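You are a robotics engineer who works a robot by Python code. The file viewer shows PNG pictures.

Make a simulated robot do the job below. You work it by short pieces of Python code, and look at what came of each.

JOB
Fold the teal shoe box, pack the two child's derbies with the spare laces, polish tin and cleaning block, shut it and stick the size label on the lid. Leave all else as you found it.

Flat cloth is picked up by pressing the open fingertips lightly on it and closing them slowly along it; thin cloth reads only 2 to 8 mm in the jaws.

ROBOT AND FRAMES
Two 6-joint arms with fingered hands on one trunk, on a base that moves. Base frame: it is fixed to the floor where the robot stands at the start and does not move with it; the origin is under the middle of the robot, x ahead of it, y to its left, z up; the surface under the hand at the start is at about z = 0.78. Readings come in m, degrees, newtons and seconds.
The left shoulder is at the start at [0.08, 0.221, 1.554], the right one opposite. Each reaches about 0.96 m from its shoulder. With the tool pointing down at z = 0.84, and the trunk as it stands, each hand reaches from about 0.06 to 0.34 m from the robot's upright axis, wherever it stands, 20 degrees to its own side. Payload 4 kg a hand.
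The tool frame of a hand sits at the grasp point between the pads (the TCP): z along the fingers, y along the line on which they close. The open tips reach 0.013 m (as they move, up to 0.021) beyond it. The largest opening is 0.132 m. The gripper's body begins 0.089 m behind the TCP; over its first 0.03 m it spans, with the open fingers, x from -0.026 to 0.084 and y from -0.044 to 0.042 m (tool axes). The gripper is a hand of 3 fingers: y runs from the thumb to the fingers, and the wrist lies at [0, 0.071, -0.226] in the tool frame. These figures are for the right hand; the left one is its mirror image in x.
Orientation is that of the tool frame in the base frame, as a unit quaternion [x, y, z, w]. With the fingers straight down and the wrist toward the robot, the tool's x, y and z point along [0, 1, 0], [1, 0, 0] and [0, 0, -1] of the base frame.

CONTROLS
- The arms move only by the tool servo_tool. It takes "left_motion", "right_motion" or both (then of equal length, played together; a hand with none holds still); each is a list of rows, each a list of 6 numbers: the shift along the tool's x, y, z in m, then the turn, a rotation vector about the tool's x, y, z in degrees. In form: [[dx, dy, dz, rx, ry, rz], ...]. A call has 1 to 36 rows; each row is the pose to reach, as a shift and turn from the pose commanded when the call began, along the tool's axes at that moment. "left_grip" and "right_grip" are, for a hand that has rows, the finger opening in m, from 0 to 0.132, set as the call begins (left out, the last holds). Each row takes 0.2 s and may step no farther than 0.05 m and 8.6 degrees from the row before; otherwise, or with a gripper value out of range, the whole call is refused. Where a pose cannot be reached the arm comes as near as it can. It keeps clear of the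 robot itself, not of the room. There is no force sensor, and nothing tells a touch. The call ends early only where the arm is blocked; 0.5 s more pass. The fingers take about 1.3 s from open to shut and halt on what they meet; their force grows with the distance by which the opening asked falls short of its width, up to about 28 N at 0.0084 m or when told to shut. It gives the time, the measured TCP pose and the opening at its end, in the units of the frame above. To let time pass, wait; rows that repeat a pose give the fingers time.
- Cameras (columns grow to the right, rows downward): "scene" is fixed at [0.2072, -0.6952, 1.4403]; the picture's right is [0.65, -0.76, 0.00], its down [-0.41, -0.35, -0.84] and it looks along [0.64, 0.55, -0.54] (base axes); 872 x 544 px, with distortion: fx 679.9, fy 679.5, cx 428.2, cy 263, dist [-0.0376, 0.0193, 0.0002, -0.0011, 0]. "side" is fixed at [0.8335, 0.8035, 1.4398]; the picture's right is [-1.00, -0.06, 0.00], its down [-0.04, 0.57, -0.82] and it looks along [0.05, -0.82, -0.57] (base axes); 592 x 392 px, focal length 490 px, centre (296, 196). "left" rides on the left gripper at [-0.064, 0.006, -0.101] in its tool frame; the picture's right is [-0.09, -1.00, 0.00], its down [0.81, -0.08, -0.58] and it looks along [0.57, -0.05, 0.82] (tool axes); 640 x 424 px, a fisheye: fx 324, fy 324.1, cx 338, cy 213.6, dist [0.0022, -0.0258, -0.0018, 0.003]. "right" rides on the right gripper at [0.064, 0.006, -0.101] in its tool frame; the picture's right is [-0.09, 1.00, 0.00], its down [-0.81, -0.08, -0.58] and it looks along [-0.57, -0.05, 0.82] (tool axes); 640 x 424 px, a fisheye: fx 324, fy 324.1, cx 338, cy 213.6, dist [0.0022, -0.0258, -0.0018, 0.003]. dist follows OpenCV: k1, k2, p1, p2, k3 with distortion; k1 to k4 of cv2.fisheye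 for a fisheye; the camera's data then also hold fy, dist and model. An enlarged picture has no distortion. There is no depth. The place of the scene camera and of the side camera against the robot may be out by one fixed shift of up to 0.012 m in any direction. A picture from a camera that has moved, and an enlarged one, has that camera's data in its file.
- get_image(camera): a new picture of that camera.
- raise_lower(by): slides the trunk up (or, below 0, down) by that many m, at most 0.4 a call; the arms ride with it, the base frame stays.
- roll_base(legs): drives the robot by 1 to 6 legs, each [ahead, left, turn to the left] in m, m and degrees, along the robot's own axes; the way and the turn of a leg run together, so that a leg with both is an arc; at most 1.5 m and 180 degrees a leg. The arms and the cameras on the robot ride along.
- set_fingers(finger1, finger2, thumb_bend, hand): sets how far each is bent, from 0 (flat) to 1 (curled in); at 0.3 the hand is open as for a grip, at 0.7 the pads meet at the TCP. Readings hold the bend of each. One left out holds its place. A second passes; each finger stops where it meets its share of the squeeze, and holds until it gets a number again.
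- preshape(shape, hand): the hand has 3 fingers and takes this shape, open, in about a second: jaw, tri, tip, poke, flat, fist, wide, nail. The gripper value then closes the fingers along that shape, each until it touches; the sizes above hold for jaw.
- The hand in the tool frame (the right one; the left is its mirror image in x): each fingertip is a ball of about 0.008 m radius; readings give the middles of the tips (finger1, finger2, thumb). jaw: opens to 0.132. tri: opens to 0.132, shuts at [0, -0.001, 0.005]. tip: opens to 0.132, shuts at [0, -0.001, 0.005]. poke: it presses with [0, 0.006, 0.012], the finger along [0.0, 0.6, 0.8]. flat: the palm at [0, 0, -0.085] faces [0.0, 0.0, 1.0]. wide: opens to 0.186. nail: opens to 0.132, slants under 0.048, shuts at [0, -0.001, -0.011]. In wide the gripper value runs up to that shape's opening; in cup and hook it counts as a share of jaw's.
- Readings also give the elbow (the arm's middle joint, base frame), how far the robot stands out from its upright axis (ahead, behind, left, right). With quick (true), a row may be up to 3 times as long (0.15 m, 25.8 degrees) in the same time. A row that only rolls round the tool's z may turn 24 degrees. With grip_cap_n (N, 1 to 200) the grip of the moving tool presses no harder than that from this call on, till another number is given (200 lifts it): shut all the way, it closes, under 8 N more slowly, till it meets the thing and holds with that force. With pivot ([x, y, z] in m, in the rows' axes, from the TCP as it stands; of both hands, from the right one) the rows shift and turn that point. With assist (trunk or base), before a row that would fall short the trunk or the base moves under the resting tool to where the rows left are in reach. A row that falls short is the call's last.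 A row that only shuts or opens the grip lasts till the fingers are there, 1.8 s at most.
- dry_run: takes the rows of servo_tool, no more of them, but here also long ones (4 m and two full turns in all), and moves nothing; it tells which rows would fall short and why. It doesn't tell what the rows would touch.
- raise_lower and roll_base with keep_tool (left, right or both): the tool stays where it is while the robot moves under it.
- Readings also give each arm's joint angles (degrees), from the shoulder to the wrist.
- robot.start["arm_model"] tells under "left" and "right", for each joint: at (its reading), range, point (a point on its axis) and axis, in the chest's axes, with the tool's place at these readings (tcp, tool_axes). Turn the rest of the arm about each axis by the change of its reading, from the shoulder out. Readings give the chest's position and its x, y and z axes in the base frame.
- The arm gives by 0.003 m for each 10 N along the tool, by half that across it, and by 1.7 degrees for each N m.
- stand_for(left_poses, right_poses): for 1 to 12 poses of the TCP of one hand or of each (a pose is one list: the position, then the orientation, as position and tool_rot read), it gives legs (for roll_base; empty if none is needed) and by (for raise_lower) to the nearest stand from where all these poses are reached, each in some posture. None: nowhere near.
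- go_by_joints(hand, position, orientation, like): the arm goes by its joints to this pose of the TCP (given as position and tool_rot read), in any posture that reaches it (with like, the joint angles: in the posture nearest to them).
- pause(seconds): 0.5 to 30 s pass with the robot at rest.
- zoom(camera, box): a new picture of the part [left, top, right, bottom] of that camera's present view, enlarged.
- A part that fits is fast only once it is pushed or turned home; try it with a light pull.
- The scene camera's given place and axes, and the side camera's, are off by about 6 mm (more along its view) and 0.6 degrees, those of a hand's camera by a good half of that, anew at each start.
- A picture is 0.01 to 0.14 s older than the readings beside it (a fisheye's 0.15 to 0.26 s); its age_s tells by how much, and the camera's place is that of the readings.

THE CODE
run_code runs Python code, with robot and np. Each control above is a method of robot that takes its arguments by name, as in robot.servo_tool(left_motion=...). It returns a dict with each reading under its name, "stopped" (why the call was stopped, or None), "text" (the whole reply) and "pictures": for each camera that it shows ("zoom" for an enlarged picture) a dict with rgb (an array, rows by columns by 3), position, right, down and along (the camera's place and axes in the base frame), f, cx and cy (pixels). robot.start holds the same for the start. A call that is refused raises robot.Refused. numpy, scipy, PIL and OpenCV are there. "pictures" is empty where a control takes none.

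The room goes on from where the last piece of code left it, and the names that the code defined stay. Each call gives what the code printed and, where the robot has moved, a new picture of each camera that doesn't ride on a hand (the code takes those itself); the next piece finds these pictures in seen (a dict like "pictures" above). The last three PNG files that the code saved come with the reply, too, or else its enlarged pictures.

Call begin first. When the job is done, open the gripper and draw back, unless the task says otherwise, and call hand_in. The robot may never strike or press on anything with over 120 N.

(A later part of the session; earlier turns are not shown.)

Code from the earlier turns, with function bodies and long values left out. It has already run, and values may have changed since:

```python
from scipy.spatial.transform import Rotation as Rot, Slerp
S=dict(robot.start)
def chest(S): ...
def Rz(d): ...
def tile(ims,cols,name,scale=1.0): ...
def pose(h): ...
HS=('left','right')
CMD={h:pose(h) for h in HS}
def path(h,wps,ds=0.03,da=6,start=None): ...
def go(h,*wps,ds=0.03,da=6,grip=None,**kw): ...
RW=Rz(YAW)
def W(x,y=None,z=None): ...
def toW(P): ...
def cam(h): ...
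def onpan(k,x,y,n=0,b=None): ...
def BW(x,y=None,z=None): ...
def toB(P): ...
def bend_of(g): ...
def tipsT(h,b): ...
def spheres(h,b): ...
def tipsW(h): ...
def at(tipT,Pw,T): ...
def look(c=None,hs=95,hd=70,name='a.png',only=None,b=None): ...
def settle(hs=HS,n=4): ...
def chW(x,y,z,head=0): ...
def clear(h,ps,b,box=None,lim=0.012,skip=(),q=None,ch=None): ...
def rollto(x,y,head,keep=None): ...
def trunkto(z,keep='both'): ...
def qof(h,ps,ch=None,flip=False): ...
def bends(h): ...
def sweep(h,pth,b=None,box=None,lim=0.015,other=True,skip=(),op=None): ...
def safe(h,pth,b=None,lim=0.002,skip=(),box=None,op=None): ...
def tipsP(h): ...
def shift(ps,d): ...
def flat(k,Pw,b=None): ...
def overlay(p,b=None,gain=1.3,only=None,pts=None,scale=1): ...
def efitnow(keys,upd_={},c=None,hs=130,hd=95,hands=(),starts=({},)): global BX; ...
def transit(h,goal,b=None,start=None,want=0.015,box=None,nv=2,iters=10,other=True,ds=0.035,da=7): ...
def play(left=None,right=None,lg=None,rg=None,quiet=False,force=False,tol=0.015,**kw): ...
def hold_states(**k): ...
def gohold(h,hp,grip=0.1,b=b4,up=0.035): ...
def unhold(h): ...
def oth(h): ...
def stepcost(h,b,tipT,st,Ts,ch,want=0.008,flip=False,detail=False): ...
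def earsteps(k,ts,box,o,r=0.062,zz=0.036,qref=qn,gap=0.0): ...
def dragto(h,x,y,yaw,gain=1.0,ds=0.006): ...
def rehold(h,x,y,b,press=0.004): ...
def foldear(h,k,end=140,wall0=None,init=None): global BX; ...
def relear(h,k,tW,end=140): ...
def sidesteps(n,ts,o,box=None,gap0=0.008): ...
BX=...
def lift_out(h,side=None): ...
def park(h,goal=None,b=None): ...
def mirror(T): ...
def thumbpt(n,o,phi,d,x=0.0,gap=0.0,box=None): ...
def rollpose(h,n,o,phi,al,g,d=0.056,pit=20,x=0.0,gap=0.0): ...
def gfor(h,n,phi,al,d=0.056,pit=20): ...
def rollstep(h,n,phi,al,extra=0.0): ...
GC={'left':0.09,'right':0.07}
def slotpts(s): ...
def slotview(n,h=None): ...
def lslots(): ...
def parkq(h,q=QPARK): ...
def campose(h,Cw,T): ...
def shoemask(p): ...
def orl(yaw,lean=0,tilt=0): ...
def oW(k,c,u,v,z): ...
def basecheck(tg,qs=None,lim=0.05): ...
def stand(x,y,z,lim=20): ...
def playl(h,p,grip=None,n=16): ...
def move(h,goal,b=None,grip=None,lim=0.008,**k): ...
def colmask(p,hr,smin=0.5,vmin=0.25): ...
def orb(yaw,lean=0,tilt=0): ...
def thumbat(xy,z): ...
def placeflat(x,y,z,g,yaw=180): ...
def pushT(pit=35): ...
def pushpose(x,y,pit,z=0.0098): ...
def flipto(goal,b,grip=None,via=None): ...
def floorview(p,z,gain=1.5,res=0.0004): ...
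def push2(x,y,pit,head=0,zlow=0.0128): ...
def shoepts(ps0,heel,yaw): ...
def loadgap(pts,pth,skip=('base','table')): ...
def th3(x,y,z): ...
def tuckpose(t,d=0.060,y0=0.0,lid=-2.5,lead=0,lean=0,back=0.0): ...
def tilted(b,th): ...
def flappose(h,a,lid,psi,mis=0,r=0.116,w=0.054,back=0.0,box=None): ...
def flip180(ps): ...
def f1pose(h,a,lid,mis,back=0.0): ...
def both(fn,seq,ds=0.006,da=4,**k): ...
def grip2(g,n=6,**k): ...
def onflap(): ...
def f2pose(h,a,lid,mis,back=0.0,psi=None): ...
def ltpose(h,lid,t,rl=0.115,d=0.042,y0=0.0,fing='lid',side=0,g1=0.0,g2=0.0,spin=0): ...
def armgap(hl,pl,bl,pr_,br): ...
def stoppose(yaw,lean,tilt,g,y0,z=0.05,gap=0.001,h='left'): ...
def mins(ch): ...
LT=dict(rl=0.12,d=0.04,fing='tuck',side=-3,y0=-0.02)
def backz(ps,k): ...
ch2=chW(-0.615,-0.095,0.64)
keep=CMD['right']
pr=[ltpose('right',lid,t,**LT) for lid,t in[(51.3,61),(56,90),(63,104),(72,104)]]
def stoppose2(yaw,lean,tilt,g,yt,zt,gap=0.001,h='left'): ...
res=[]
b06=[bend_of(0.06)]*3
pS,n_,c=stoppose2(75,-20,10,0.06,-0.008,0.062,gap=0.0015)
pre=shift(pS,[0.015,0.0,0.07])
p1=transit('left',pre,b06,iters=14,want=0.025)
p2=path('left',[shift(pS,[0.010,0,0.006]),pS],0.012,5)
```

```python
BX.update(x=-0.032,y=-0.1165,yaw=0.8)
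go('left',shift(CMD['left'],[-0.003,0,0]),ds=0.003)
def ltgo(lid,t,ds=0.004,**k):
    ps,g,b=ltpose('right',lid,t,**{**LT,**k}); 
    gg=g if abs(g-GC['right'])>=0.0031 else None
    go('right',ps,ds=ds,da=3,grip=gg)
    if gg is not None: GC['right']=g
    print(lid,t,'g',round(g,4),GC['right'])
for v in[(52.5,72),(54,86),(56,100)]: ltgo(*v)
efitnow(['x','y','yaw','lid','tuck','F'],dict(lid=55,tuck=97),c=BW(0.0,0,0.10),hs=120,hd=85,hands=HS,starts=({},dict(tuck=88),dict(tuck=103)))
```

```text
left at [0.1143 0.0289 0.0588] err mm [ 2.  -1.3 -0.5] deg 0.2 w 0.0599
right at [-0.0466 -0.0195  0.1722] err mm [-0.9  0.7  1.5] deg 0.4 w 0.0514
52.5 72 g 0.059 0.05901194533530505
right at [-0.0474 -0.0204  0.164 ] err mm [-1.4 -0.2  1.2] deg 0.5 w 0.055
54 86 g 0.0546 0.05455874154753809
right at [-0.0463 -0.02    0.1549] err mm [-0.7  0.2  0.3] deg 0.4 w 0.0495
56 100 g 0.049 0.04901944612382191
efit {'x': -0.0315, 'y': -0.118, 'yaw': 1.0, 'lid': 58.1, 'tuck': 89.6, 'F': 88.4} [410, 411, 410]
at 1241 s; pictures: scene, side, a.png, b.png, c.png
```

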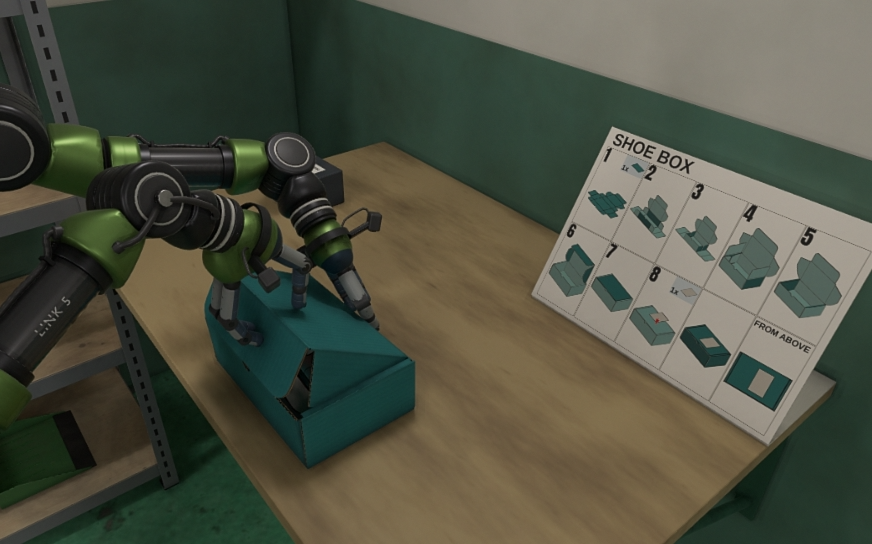

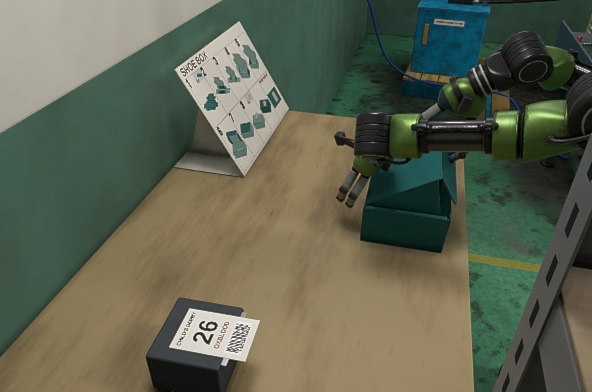

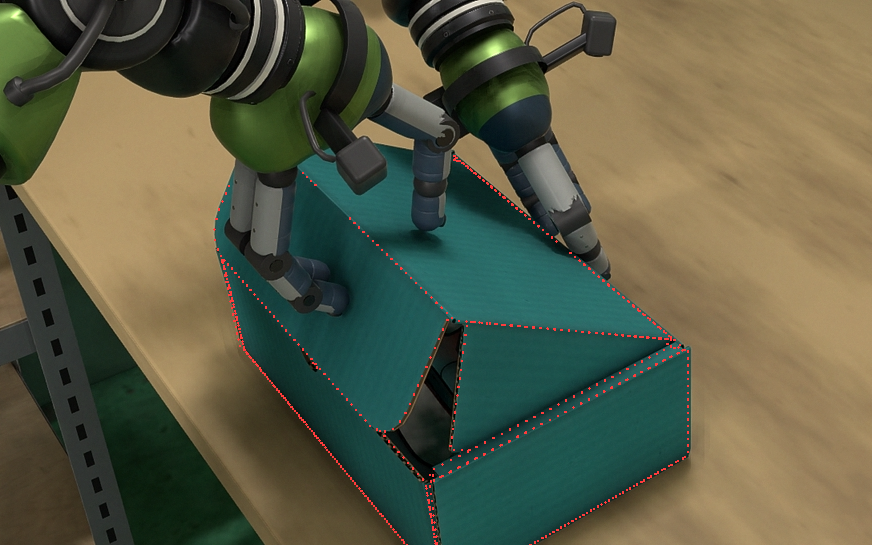

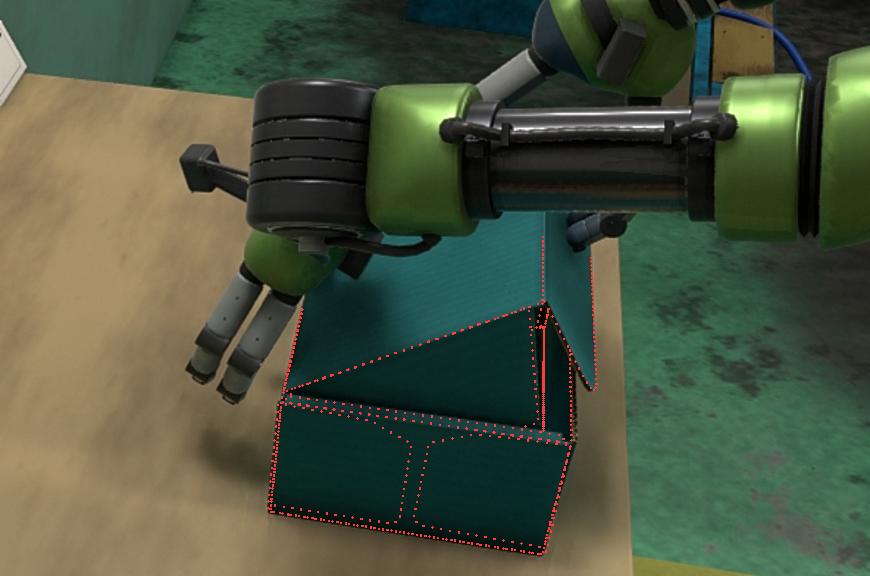

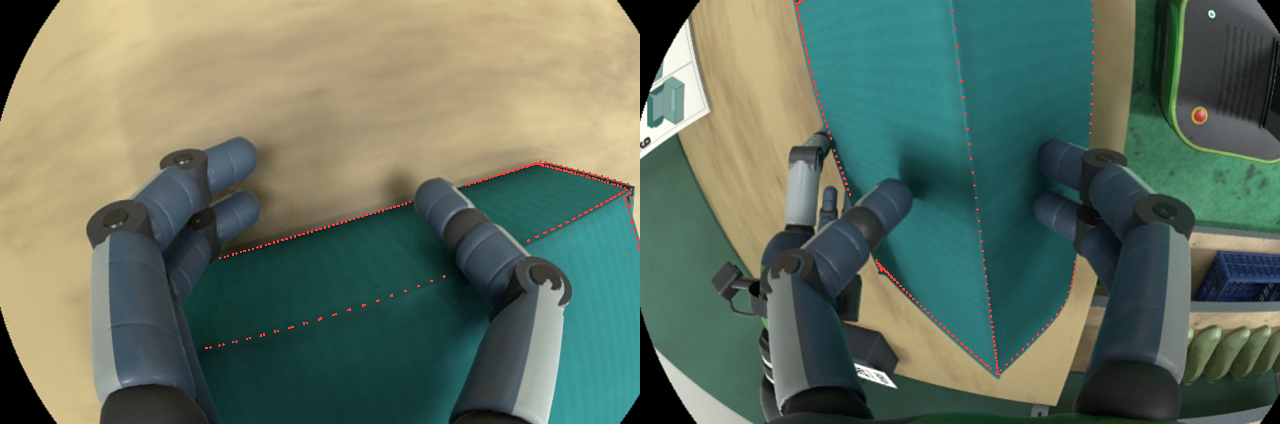

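```python
print(np.round(flat('tuck',tipsW('right'))*1000-[325,0,0],1)); print(np.round(flat('lid',tipsW('right'))*1000-[165,0,0],1))
def tiprel():
    P=toB(W(onpan('tuck',0.402,0,0))); F=toB(W(onpan('F',-0.164,0.05,0))); print('tuck tip',np.round(np.array(P)*1000,1),'front top',np.round(np.array(F)*1000,1))
tiprel()
BX.update(y=-0.117)
ltgo(57,108,d=0.040,g1=0.001)
efitnow(['x','y','yaw','lid','tuck'],dict(lid=58,tuck=98,F=87),c=BW(0.0,0,0.10),hs=120,hd=85,hands=HS,starts=({},dict(tuck=92),dict(tuck=104)))
print(np.round(flat('tuck',tipsW('right'))*1000-[325,0,0],1)); print(np.round(flat('lid',tipsW('right'))*1000-[165,0,0],1)); tiprel()
```

```text
[[ 37.1 -30.4  -4.8]
 [ 35.   -6.4  -5.9]
 [-12.6 -18.2  39.1]]
[[165.1 -30.4  37. ]
 [166.1  -6.4  34.9]
 [120.8 -18.2 -12.3]]
tuck tip [-95.   -0.  103.7] front top [-84.3  50.   83.4]
right at [-0.0461 -0.0211  0.1523] err mm [-1.7 -0.8  1.2] deg 0.7 w 0.0483
57 108 g 0.0462 0.04901944612382191
efit {'x': -0.0302, 'y': -0.1178, 'yaw': 1.0, 'lid': 58.9, 'tuck': 96.7} [425, 422, 441]
[[ 37.7 -32.   -6.6]
 [ 35.8  -7.8  -6.8]
 [ -9.1 -20.2  39.6]]
[[162.2 -32.   38.3]
 [162.6  -7.8  36.3]
 [121.7 -20.2 -13.6]]
tuck tip [-86.9  -0.   97. ] front top [-86.3  50.   83.3]
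at 1242 s; pictures: scene, side, a.png, b.png, c.png
```

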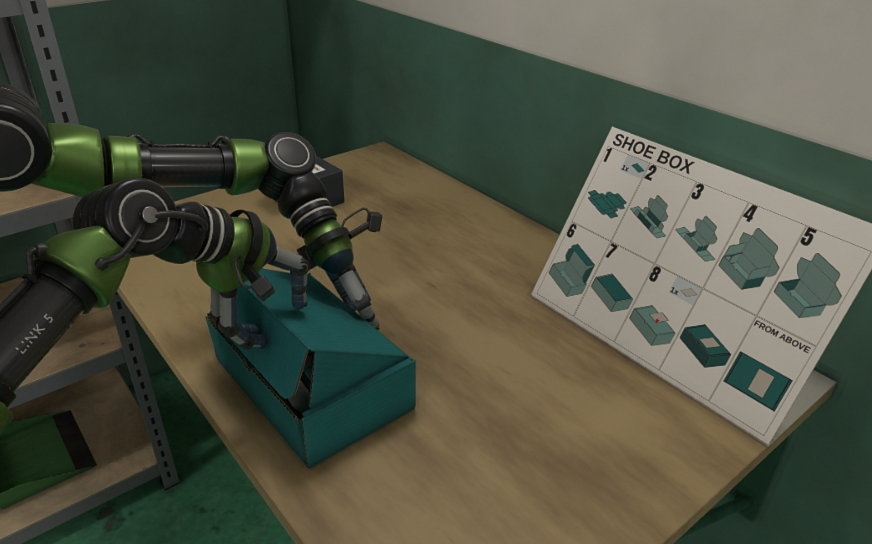

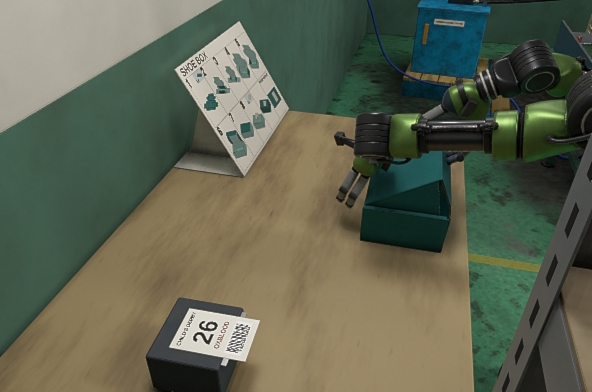

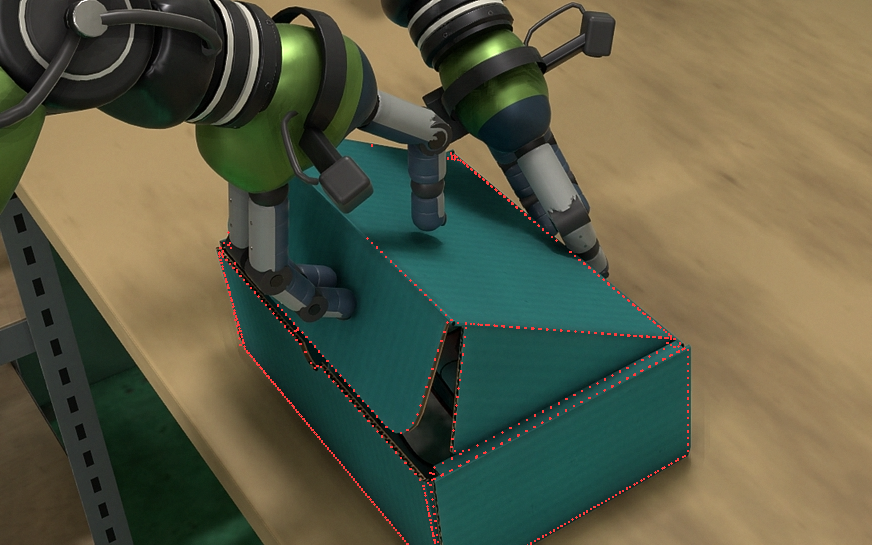

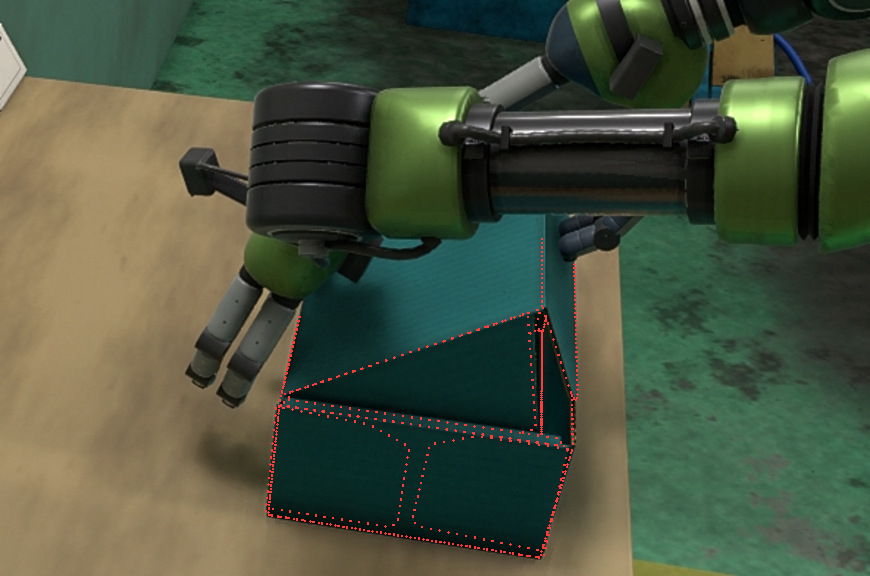

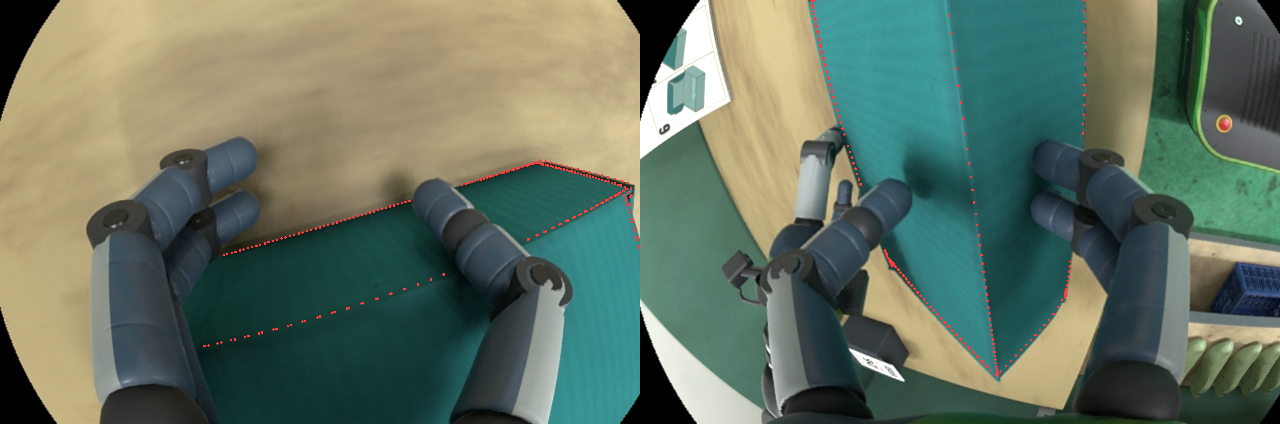

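```python
def fingmove(lid,t,rot=0.0,ds=0.002):
    "move the hand as if its finger pads stick on the tuck"
    fp=flat('tuck',tipsW('right')[:2].mean(0)[None])[0]
    a=W(onpan('tuck',*fp,BX)); b_=W(onpan('tuck',*fp,dict(BX,lid=lid,tuck=t)))
    P,T=CMD['right']; ey=RW@Rz(BX['yaw'])@np.array([0,1.,0]); R=Rot.from_rotvec(ey*np.radians(rot)).as_matrix()
    f0=P+T@tipsT('right',bends('right'))[:2].mean(0)
    print('move mm',((b_-a)@RW*1000).round(1))
    go('right',(f0+(b_-a)+R@(P-f0),R@T),ds=ds,da=2)
fingmove(60,104)
efitnow(['x','y','yaw','lid','tuck'],dict(lid=60,tuck=102),c=BW(-0.03,0,0.10),hs=100,hd=70,hands=HS,starts=({},dict(tuck=97),dict(tuck=106)))
print(np.round(flat('tuck',tipsW('right'))*1000-[325,0,0],1)); print(np.round(flat('lid',tipsW('right'))*1000-[165,0,0],1)); tiprel()
```

```text
move mm [ 3.2  0.1 -5.5]
right at [-0.0448 -0.0204  0.1462] err mm [-2.3 -1.   0.6] deg 0.5 w 0.0486
efit {'x': -0.0297, 'y': -0.1173, 'yaw': 1.1, 'lid': 61.0, 'tuck': 101.6} [433, 434, 433]
[[ 36.  -32.5  -6.1]
 [ 35.8  -8.5  -5.6]
 [ -4.9 -20.7  45.5]]
[[158.7 -32.5  36.5]
 [158.3  -8.5  36.2]
 [116.4 -20.7 -13.9]]
tuck tip [-81.   -0.   88.4] front top [-86.3  50.   83.3]
at 1243 s; pictures: scene, side, a.png, b.png, c.png
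```

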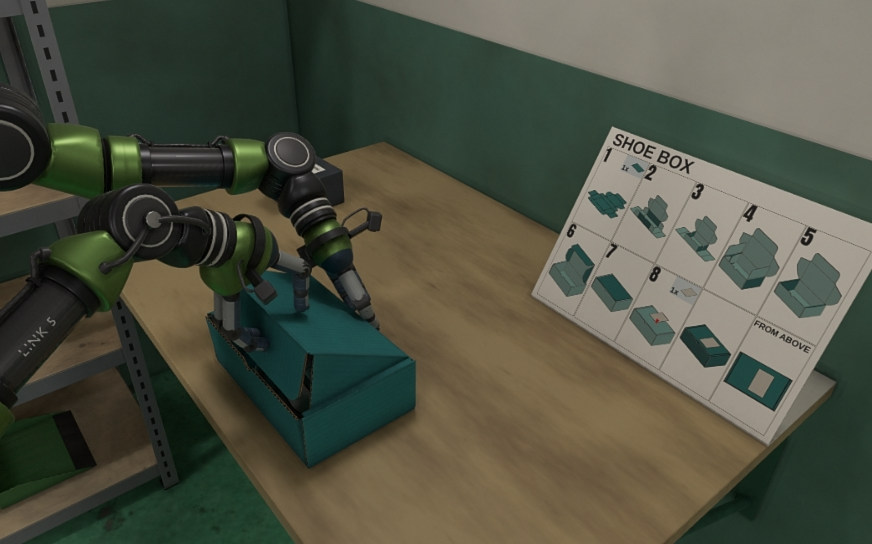

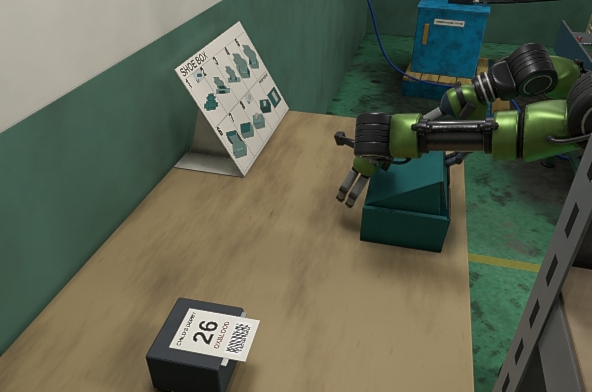

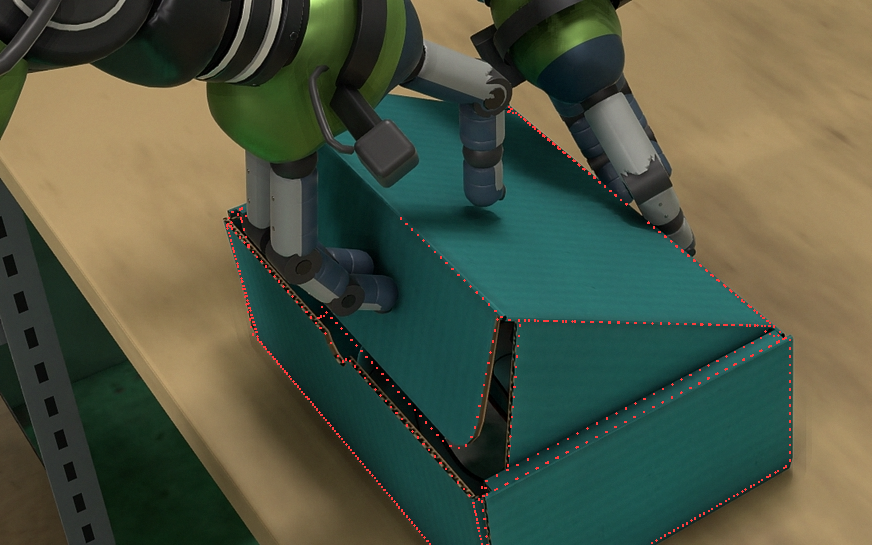

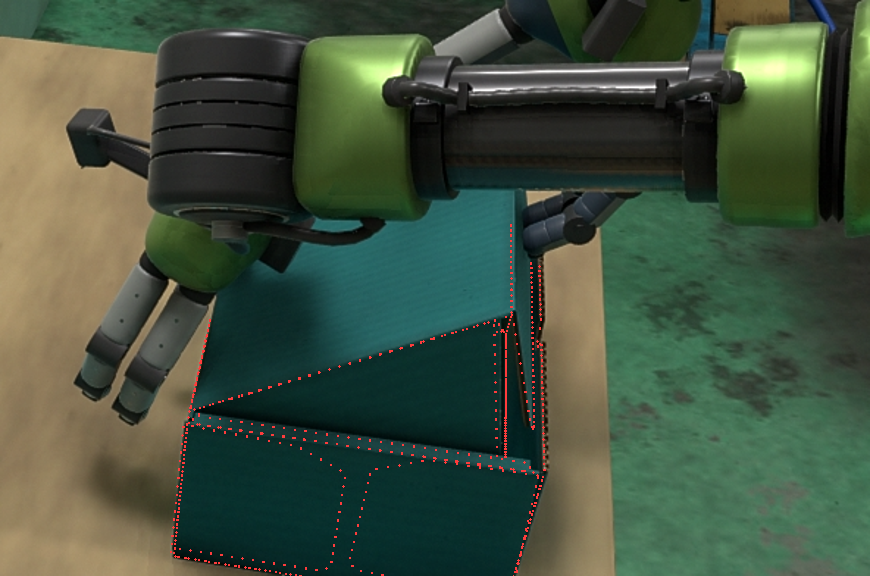

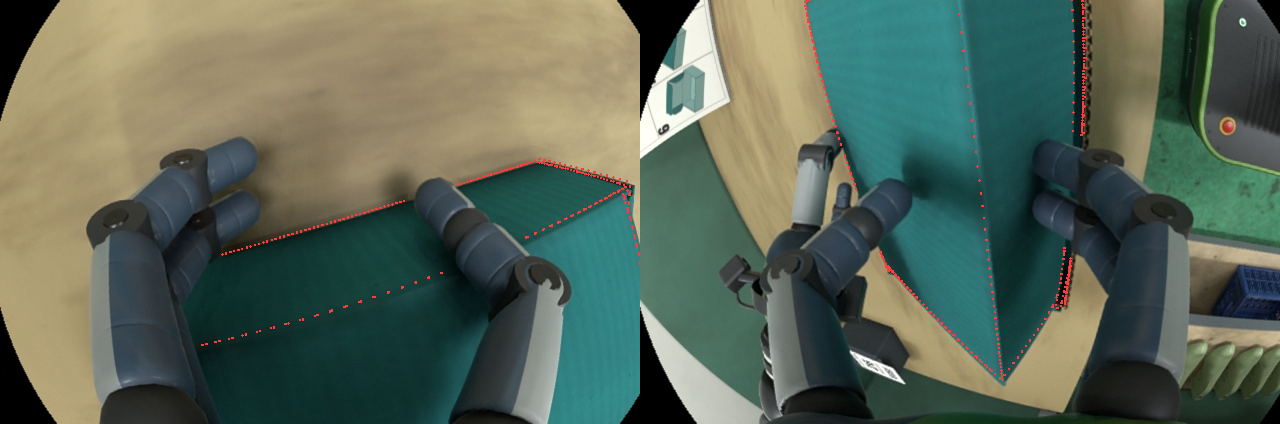

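```python
fingmove(64,103.5,rot=-2); BX.update(lid=64,tuck=103)
fingmove(69,103,rot=-4)
efitnow(['x','y','yaw','lid','tuck'],dict(lid=69,tuck=102),c=BW(-0.03,0,0.10),hs=100,hd=70,hands=HS,starts=({},dict(lid=65),dict(lid=62)))
print(np.round(flat('tuck',tipsW('right'))*1000-[325,0,0],1)); print(np.round(flat('lid',tipsW('right'))*1000-[165,0,0],1)); tiprel(); print(clear('right',pose('right'),bends('right'),lim=0.03))
```

```text
move mm [-1.  -0.  -8.6]
right at [-0.0458 -0.021   0.1391] err mm [-1.2 -1.2  1.1] deg 0.5 w 0.0488
move mm [ -2.7  -0.1 -13.8]
right at [-0.0503 -0.0194  0.1285] err mm [-1.7  0.4  2.3] deg 0.7 w 0.0488
efit {'x': -0.03, 'y': -0.1185, 'yaw': 1.0, 'lid': 68.5, 'tuck': 105.1} [410, 412, 410]
[[ 34.1 -30.   -5.4]
 [ 34.5  -6.   -6. ]
 [ -0.8 -18.1  48.5]]
[[156.3 -30.   34.3]
 [156.7  -6.   34.8]
 [113.4 -18.1 -13.5]]
tuck tip [-75.4  -0.   66.5] front top [-86.3  50.   83.3]
{'F': (20, 'f2.3tip'), 'lid': (4, 'th.3tip'), 'tuck': (-5, 'f1.3tip')}
at 1246 s; pictures: scene, side, a.png, b.png, c.png
```

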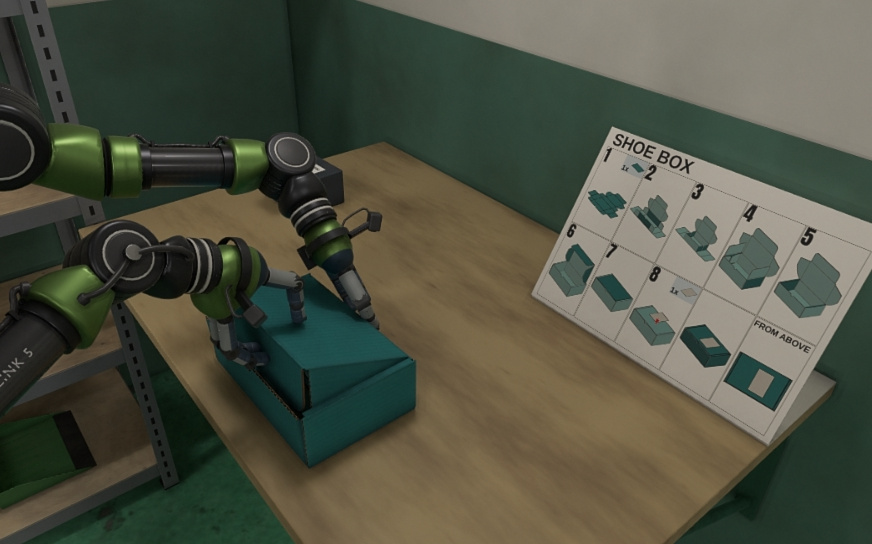

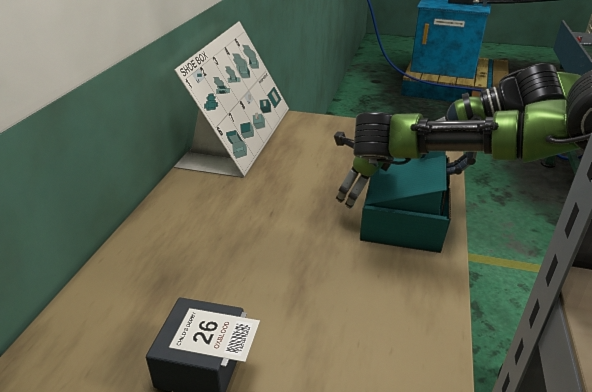

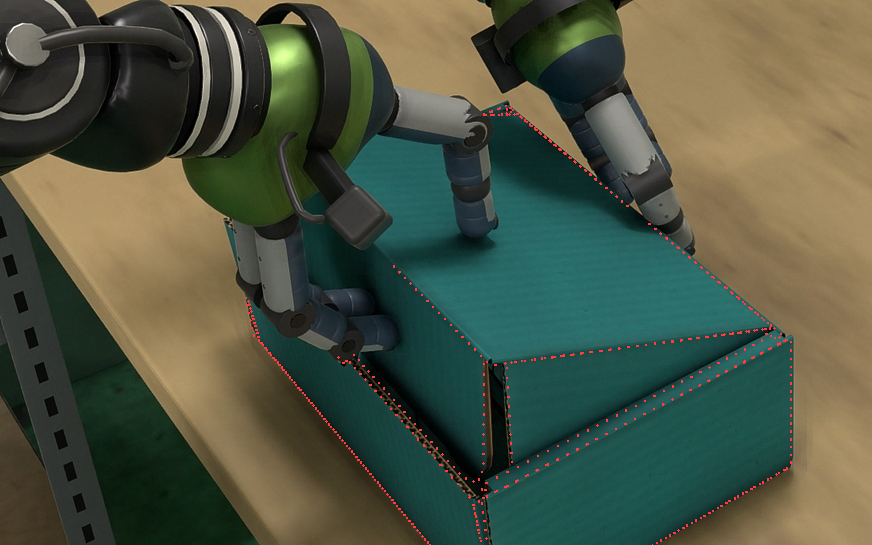

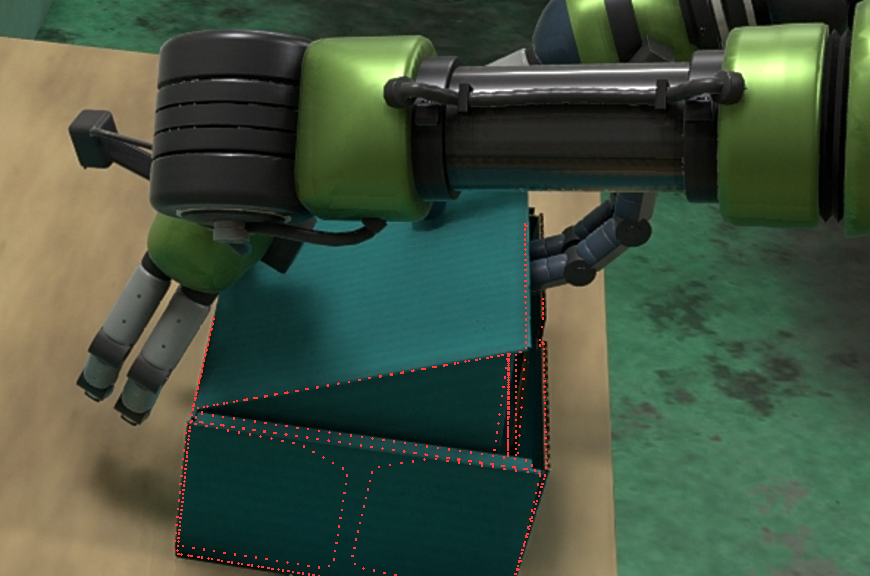

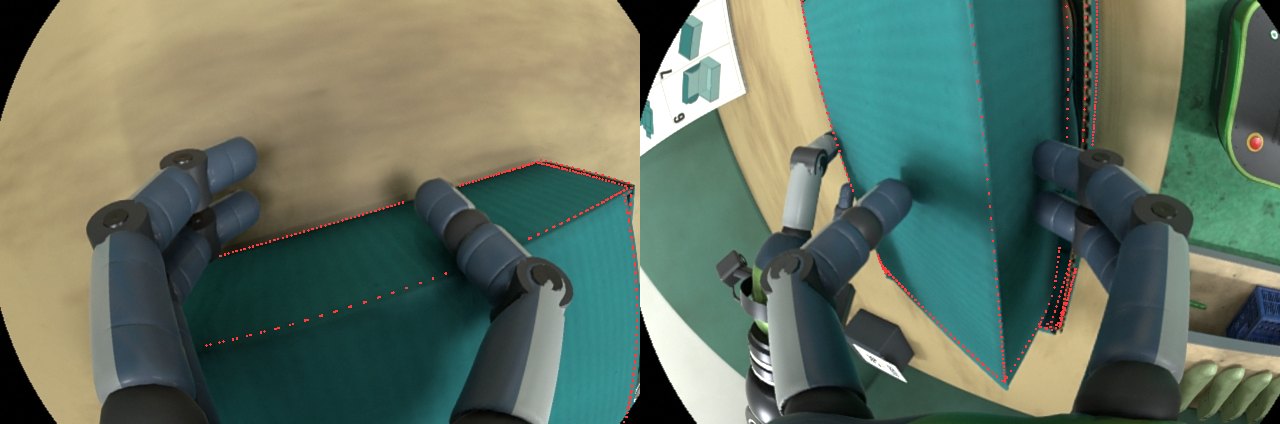

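```python
BX.update(y=-0.1175)
go('right',shift(CMD['right'],[-0.013,0,-0.0015]),ds=0.003)
print(np.round(flat('lid',tipsW('right'))*1000-[165,0,0],1))
thT=tipsT('right',bends('right'))[2]; P,T=CMD['right']; th=P+T@thT
print('pitch',np.degrees(np.arcsin((RW.T@T[:,2])[0])))
ey=RW@Rz(BX['yaw'])@np.array([0,1.,0])
def rotth(a,thp=None): 
    T2=Rot.from_rotvec(ey*np.radians(a)).as_matrix()@T; return at(thT,th if thp is None else thp,T2)
pth=path('right',[rotth(a) for a in(8,16,24)],0.01,4)
print((RW.T@pth[-1][1][:,2]).round(2),qof('right',pth[-1])); w=sweep('right',pth,box=dict(BX,tuck=98))
if w.get('other',(99,))[0]>3: play(right=pth)
efitnow(['x','y','yaw','lid','tuck','F'],dict(lid=68,tuck=98),c=BW(-0.03,0,0.10),hs=100,hd=70,hands=HS)
print(np.round(flat('lid',tipsW('right'))*1000-[165,0,0],1)); tiprel()
```

```text
right at [-0.0618 -0.019   0.1266] err mm [-0.5  0.8  1.9] deg 0.3 w 0.0501
[[166.3 -30.5  40.6]
 [166.8  -6.5  41. ]
 [122.6 -18.4 -10.1]]
pitch 26.52776498051104
[ 0.04  0.05 -1.  ] (array([ -24.0068,    5.3218,   -0.    ,  106.0797,  -13.8668,  -70.9719, -156.4705]), np.float64(14.149838884924902))
sweep right n 6 mg 10 {'lid': (-1, 'th.3tip', 5), 'tuck': (4, 'f1.3tip', 0)}
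right at [-0.0646 -0.0208  0.14  ] err mm [-1.2 -1.1  0.6] deg 0.3 w 0.0484
efit {'x': -0.0318, 'y': -0.118, 'yaw': 1.0, 'lid': 68.3, 'tuck': 100.8, 'F': 89.5} score 435
[[181.6 -31.9  19.8]
 [182.3  -7.8  20. ]
 [123.2 -20.7  -7.6]]
tuck tip [-81.2  -0.   67.8] front top [-82.8  50.   83.4]
at 1250 s; pictures: scene, side, a.png, b.png, c.png
```

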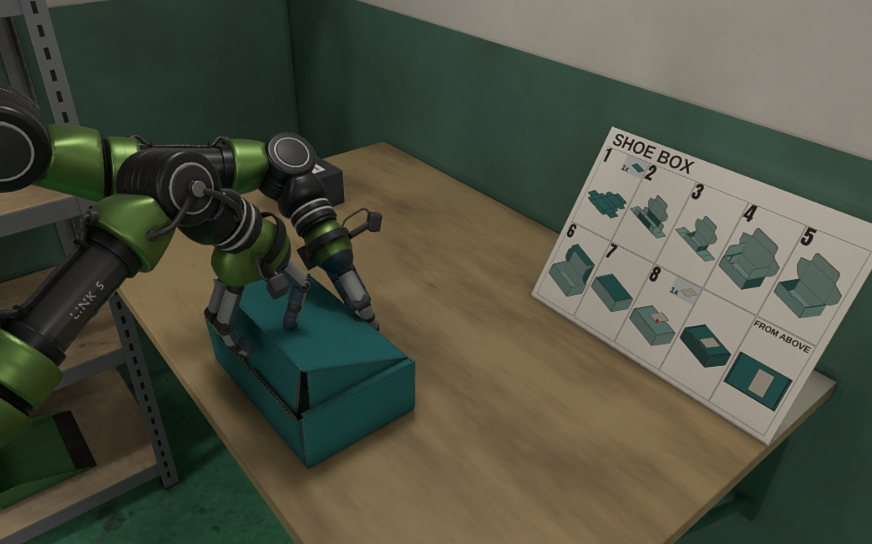

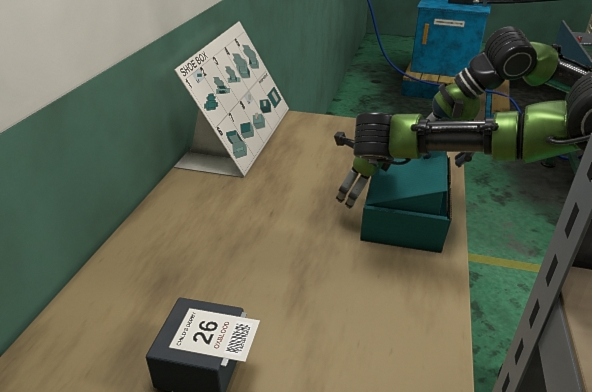

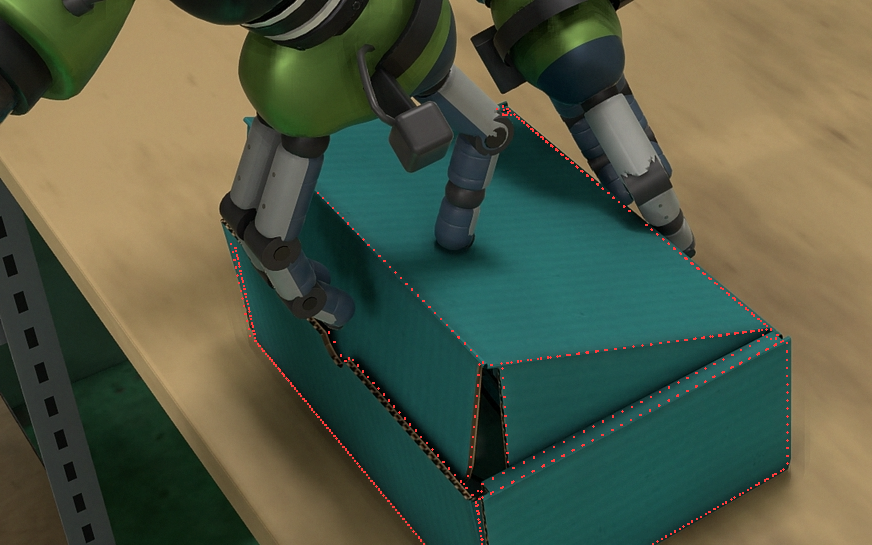

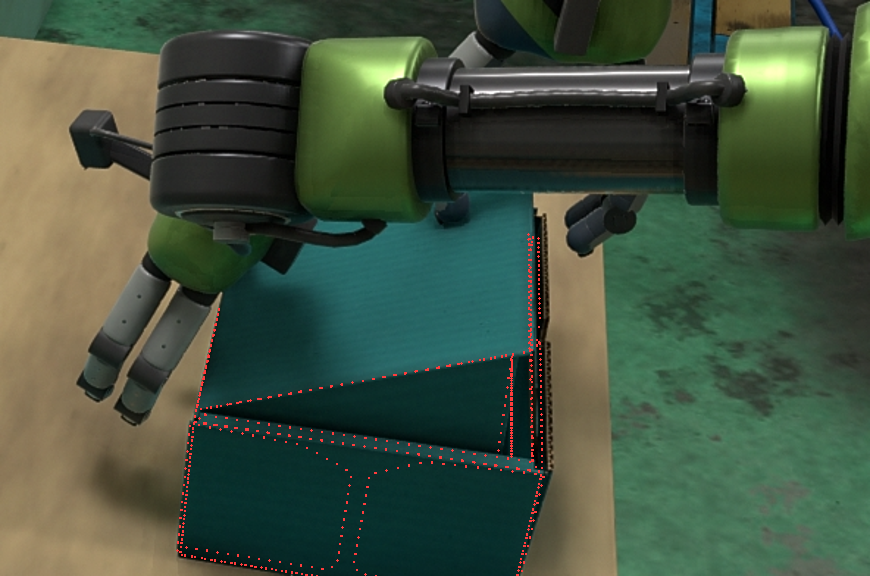

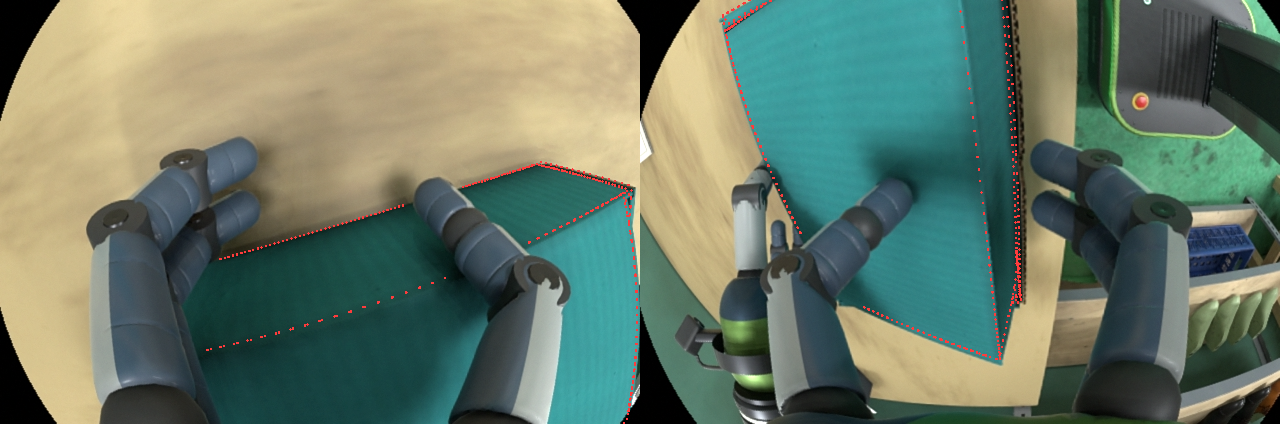

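```python
BX.update(F=86.5,y=-0.1175)
p2=path('left',[shift(CMD['left'],[0.010,0,0.008]),pre],0.02,5); sweep('left',p2,b06); play(left=p2)
goalL=(BW(0.02,0.30,0.22),orb(90,-25,20)); print(qof('left',goalL))
move('left',goalL,b06,lim=0.012,want=0.025)
def lidarc(lid,n=1):
    thT=tipsT('right',bends('right'))[2]; P,T=CMD['right']; fp=flat('lid',(P+T@thT)[None])[0]
    ls=np.linspace(BX['lid'],lid,n+1)[1:]
    return [at(thT,W(onpan('lid',*fp,dict(BX,lid=l))),T) for l in ls]
pth=lidarc(82,8); print(qof('right',pth[-1]))
play(right=pth)
efitnow(['x','y','yaw','lid','F'],dict(lid=81,tuck=93),c=BW(-0.0,0,0.07),hs=100,hd=70,hands=HS,starts=({},dict(lid=77)))
print(np.round(flat('lid',tipsW('right'))*1000-[165,0,0],1))
```

```text
sweep left n 5 mg 14 {'B': (10, 'th.2', 0), 'lid': (11, 'th.2', 0)}
left at [0.1304 0.0292 0.1289] err mm [ 0.3 -1.6 -0.4] deg 0.1 w 0.0595
(array([  24.3062,   18.5088,    0.    ,   93.3524,   67.4823, -107.7327,   77.812 ]), np.float64(7.267256161789447))
sweep left n 9 mg 7 {}
left at [0.0221 0.3012 0.2208] err mm [2.1 1.2 0.8] deg 0.3 w 0.0595
(array([ -11.981 ,  119.7465,   -0.    ,   12.1012,   -5.0146,  -89.469 , -170.0533]), np.float64(-172.61065433188608))
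check right n 8 margin 1@1 err 0.4041 maxstep 100 [ -12.  115.    0.   22.   -4.  -89. -170.]
Traceback (most recent call last):
  File "code215", line 10, in <module>
    play(right=pth)
    ~~~~^^^^^^^^^^^
  File "code60", line 8, in play
    check(h,p); raise Halt('out of reach '+h)
                ^^^^^^^^^^^^^^^^^^^^^^^^^^^^^
Halt: out of reach right
at 1254 s; pictures: scene, side
```

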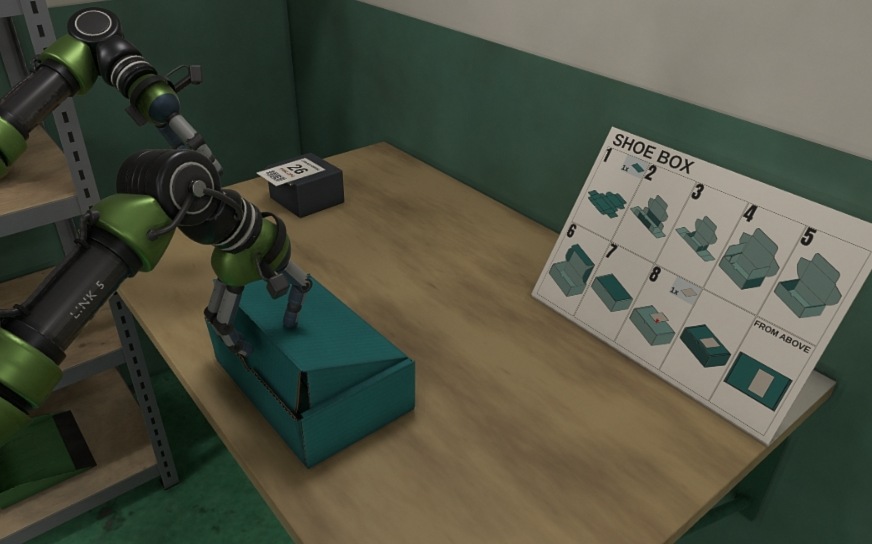

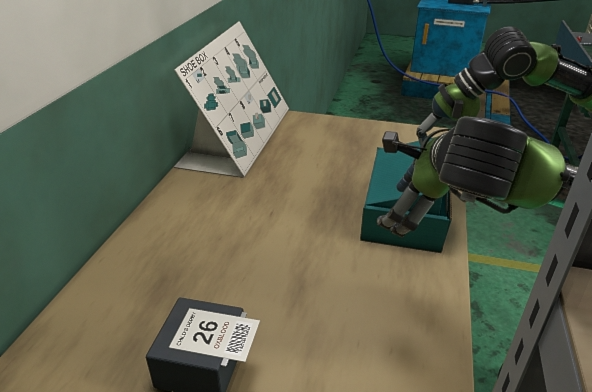

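```python
def lidarc(lid,n=1):
    thT=tipsT('right',bends('right'))[2]; P,T=CMD['right']; fp=flat('lid',toW((P+T@thT)[None]))[0]; print('fp',fp)
    ls=np.linspace(BX['lid'],lid,n+1)[1:]
    return [at(thT,W(onpan('lid',*fp,dict(BX,lid=l))),T) for l in ls]
pth=lidarc(82,8); print(qof('right',pth[-1]),toB(pth[0][0]),toB(pth[-1][0]),toB(CMD['right'][0]))
assert np.linalg.norm(pth[0][0]-CMD['right'][0])<0.006
play(right=pth)
efitnow(['x','y','yaw','lid','F'],dict(lid=81,tuck=93),c=BW(-0.0,0,0.07),hs=100,hd=70,hands=HS,starts=({},dict(lid=77)))
print(np.round(flat('lid',tipsW('right'))*1000-[165,0,0],1))
```

```text
fp [ 0.2878 -0.0195 -0.0077]
(array([ -24.379 ,    3.0869,   -0.    ,  103.9314,  -14.5009,  -66.8116, -154.9403]), np.float64(12.248482238700703)) [-0.0632 -0.0198  0.1361] [-0.0709 -0.0198  0.1117] [-0.0616 -0.0198  0.1394]
right at [-0.0712 -0.0192  0.1132] err mm [-0.4  0.5  1.5] deg 0.3 w 0.0486
efit {'x': -0.031, 'y': -0.1182, 'yaw': 1.1, 'lid': 90.5, 'F': 89.0} [436, 444]
[[185.2 -29.8 -23.3]
 [185.8  -5.8 -23.4]
 [120.3 -18.4 -28. ]]
at 1256 s; pictures: scene, side, a.png, b.png, c.png
```

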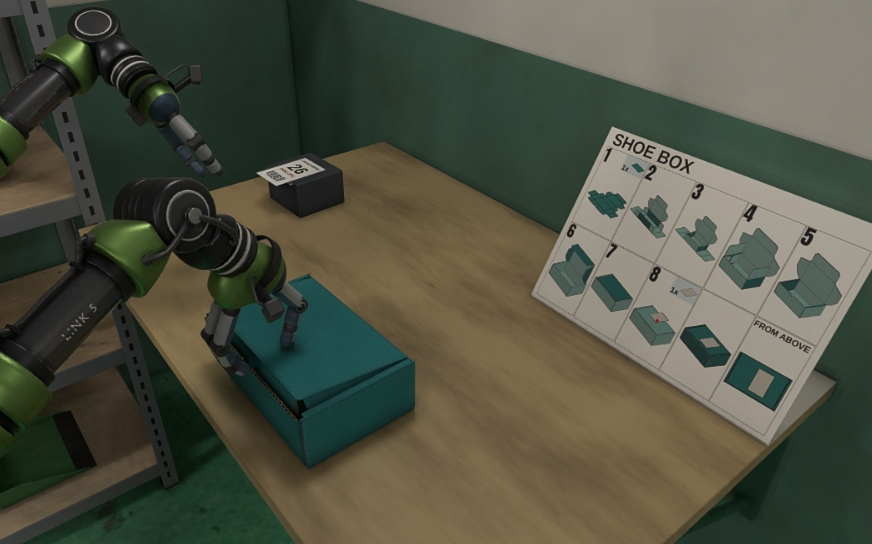

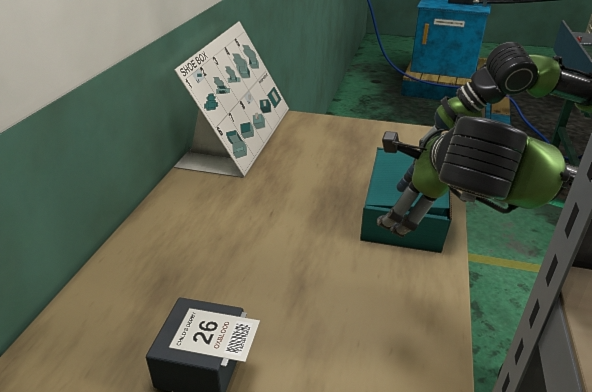

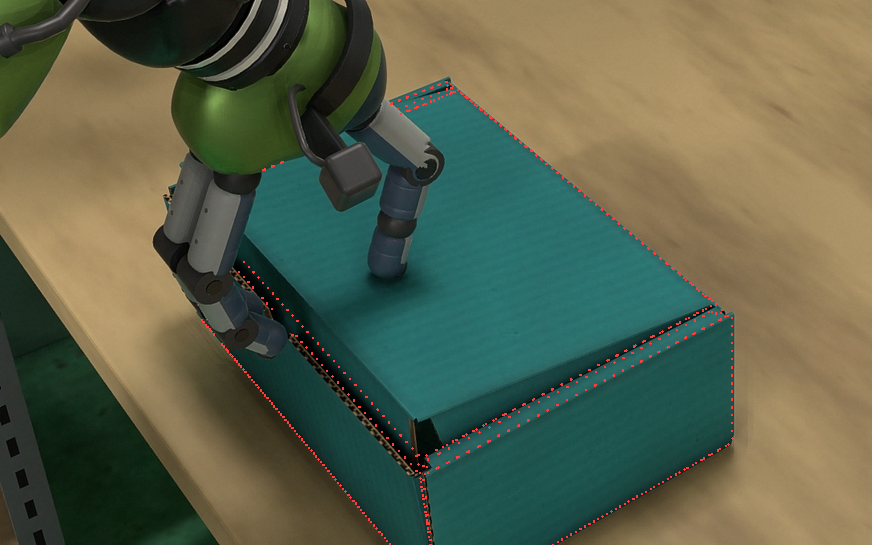

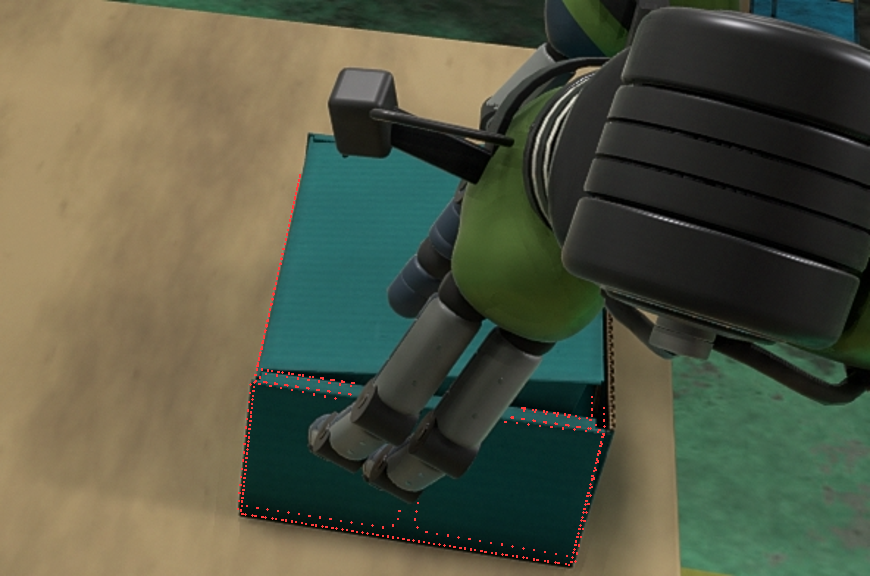

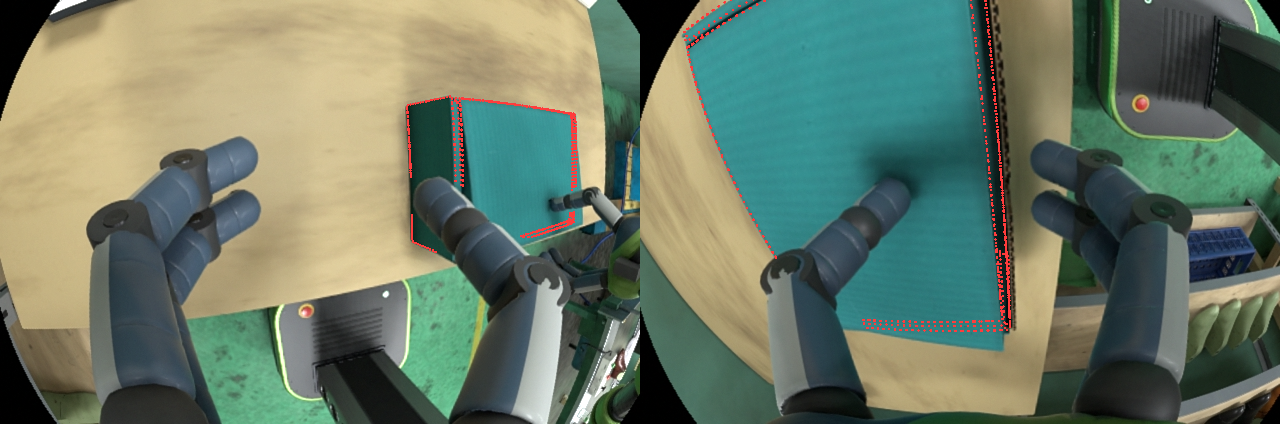

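```python
BX.update(lid=81.5,F=86.5,y=-0.1175,tuck=93)
pth=lidarc(91.0,9); print(toB(pth[-1][0]),qof('right',pth[-1])[1])
play(right=pth[:6]); print(np.round(toB(tipsP('right')) if False else (pose('right')[0]-CMD['right'][0])@RW*1000,1))
play(right=pth[6:])
BX.update(lid=90,tuck=89)
look(BW(-0.02,-0.04,0.07),80,60,only=[]); print(np.round(flat('lid',tipsW('right'))*1000-[165,0,0],1))
tile([overlay(cam(h),only=[]) for h in HS],2,'c.png')
```

```text
fp [ 0.287  -0.0194 -0.0069]
[-0.0741 -0.0196  0.0916] 12.034418807258206
right at [-0.0737 -0.0196  0.0997] err mm [ 0.  -0.1  1.4] deg 0.3 w 0.0484
[ 0.  -0.1  1.4]
right at [-0.075  -0.0189  0.0951] err mm [-0.9  0.7  3.5] deg 0.7 w 0.0485
[[188.3 -30.3  -3.4]
 [188.9  -6.2  -3.5]
 [123.8 -19.1  -9. ]]
at 1259 s; pictures: scene, side, a.png, b.png, c.png
```

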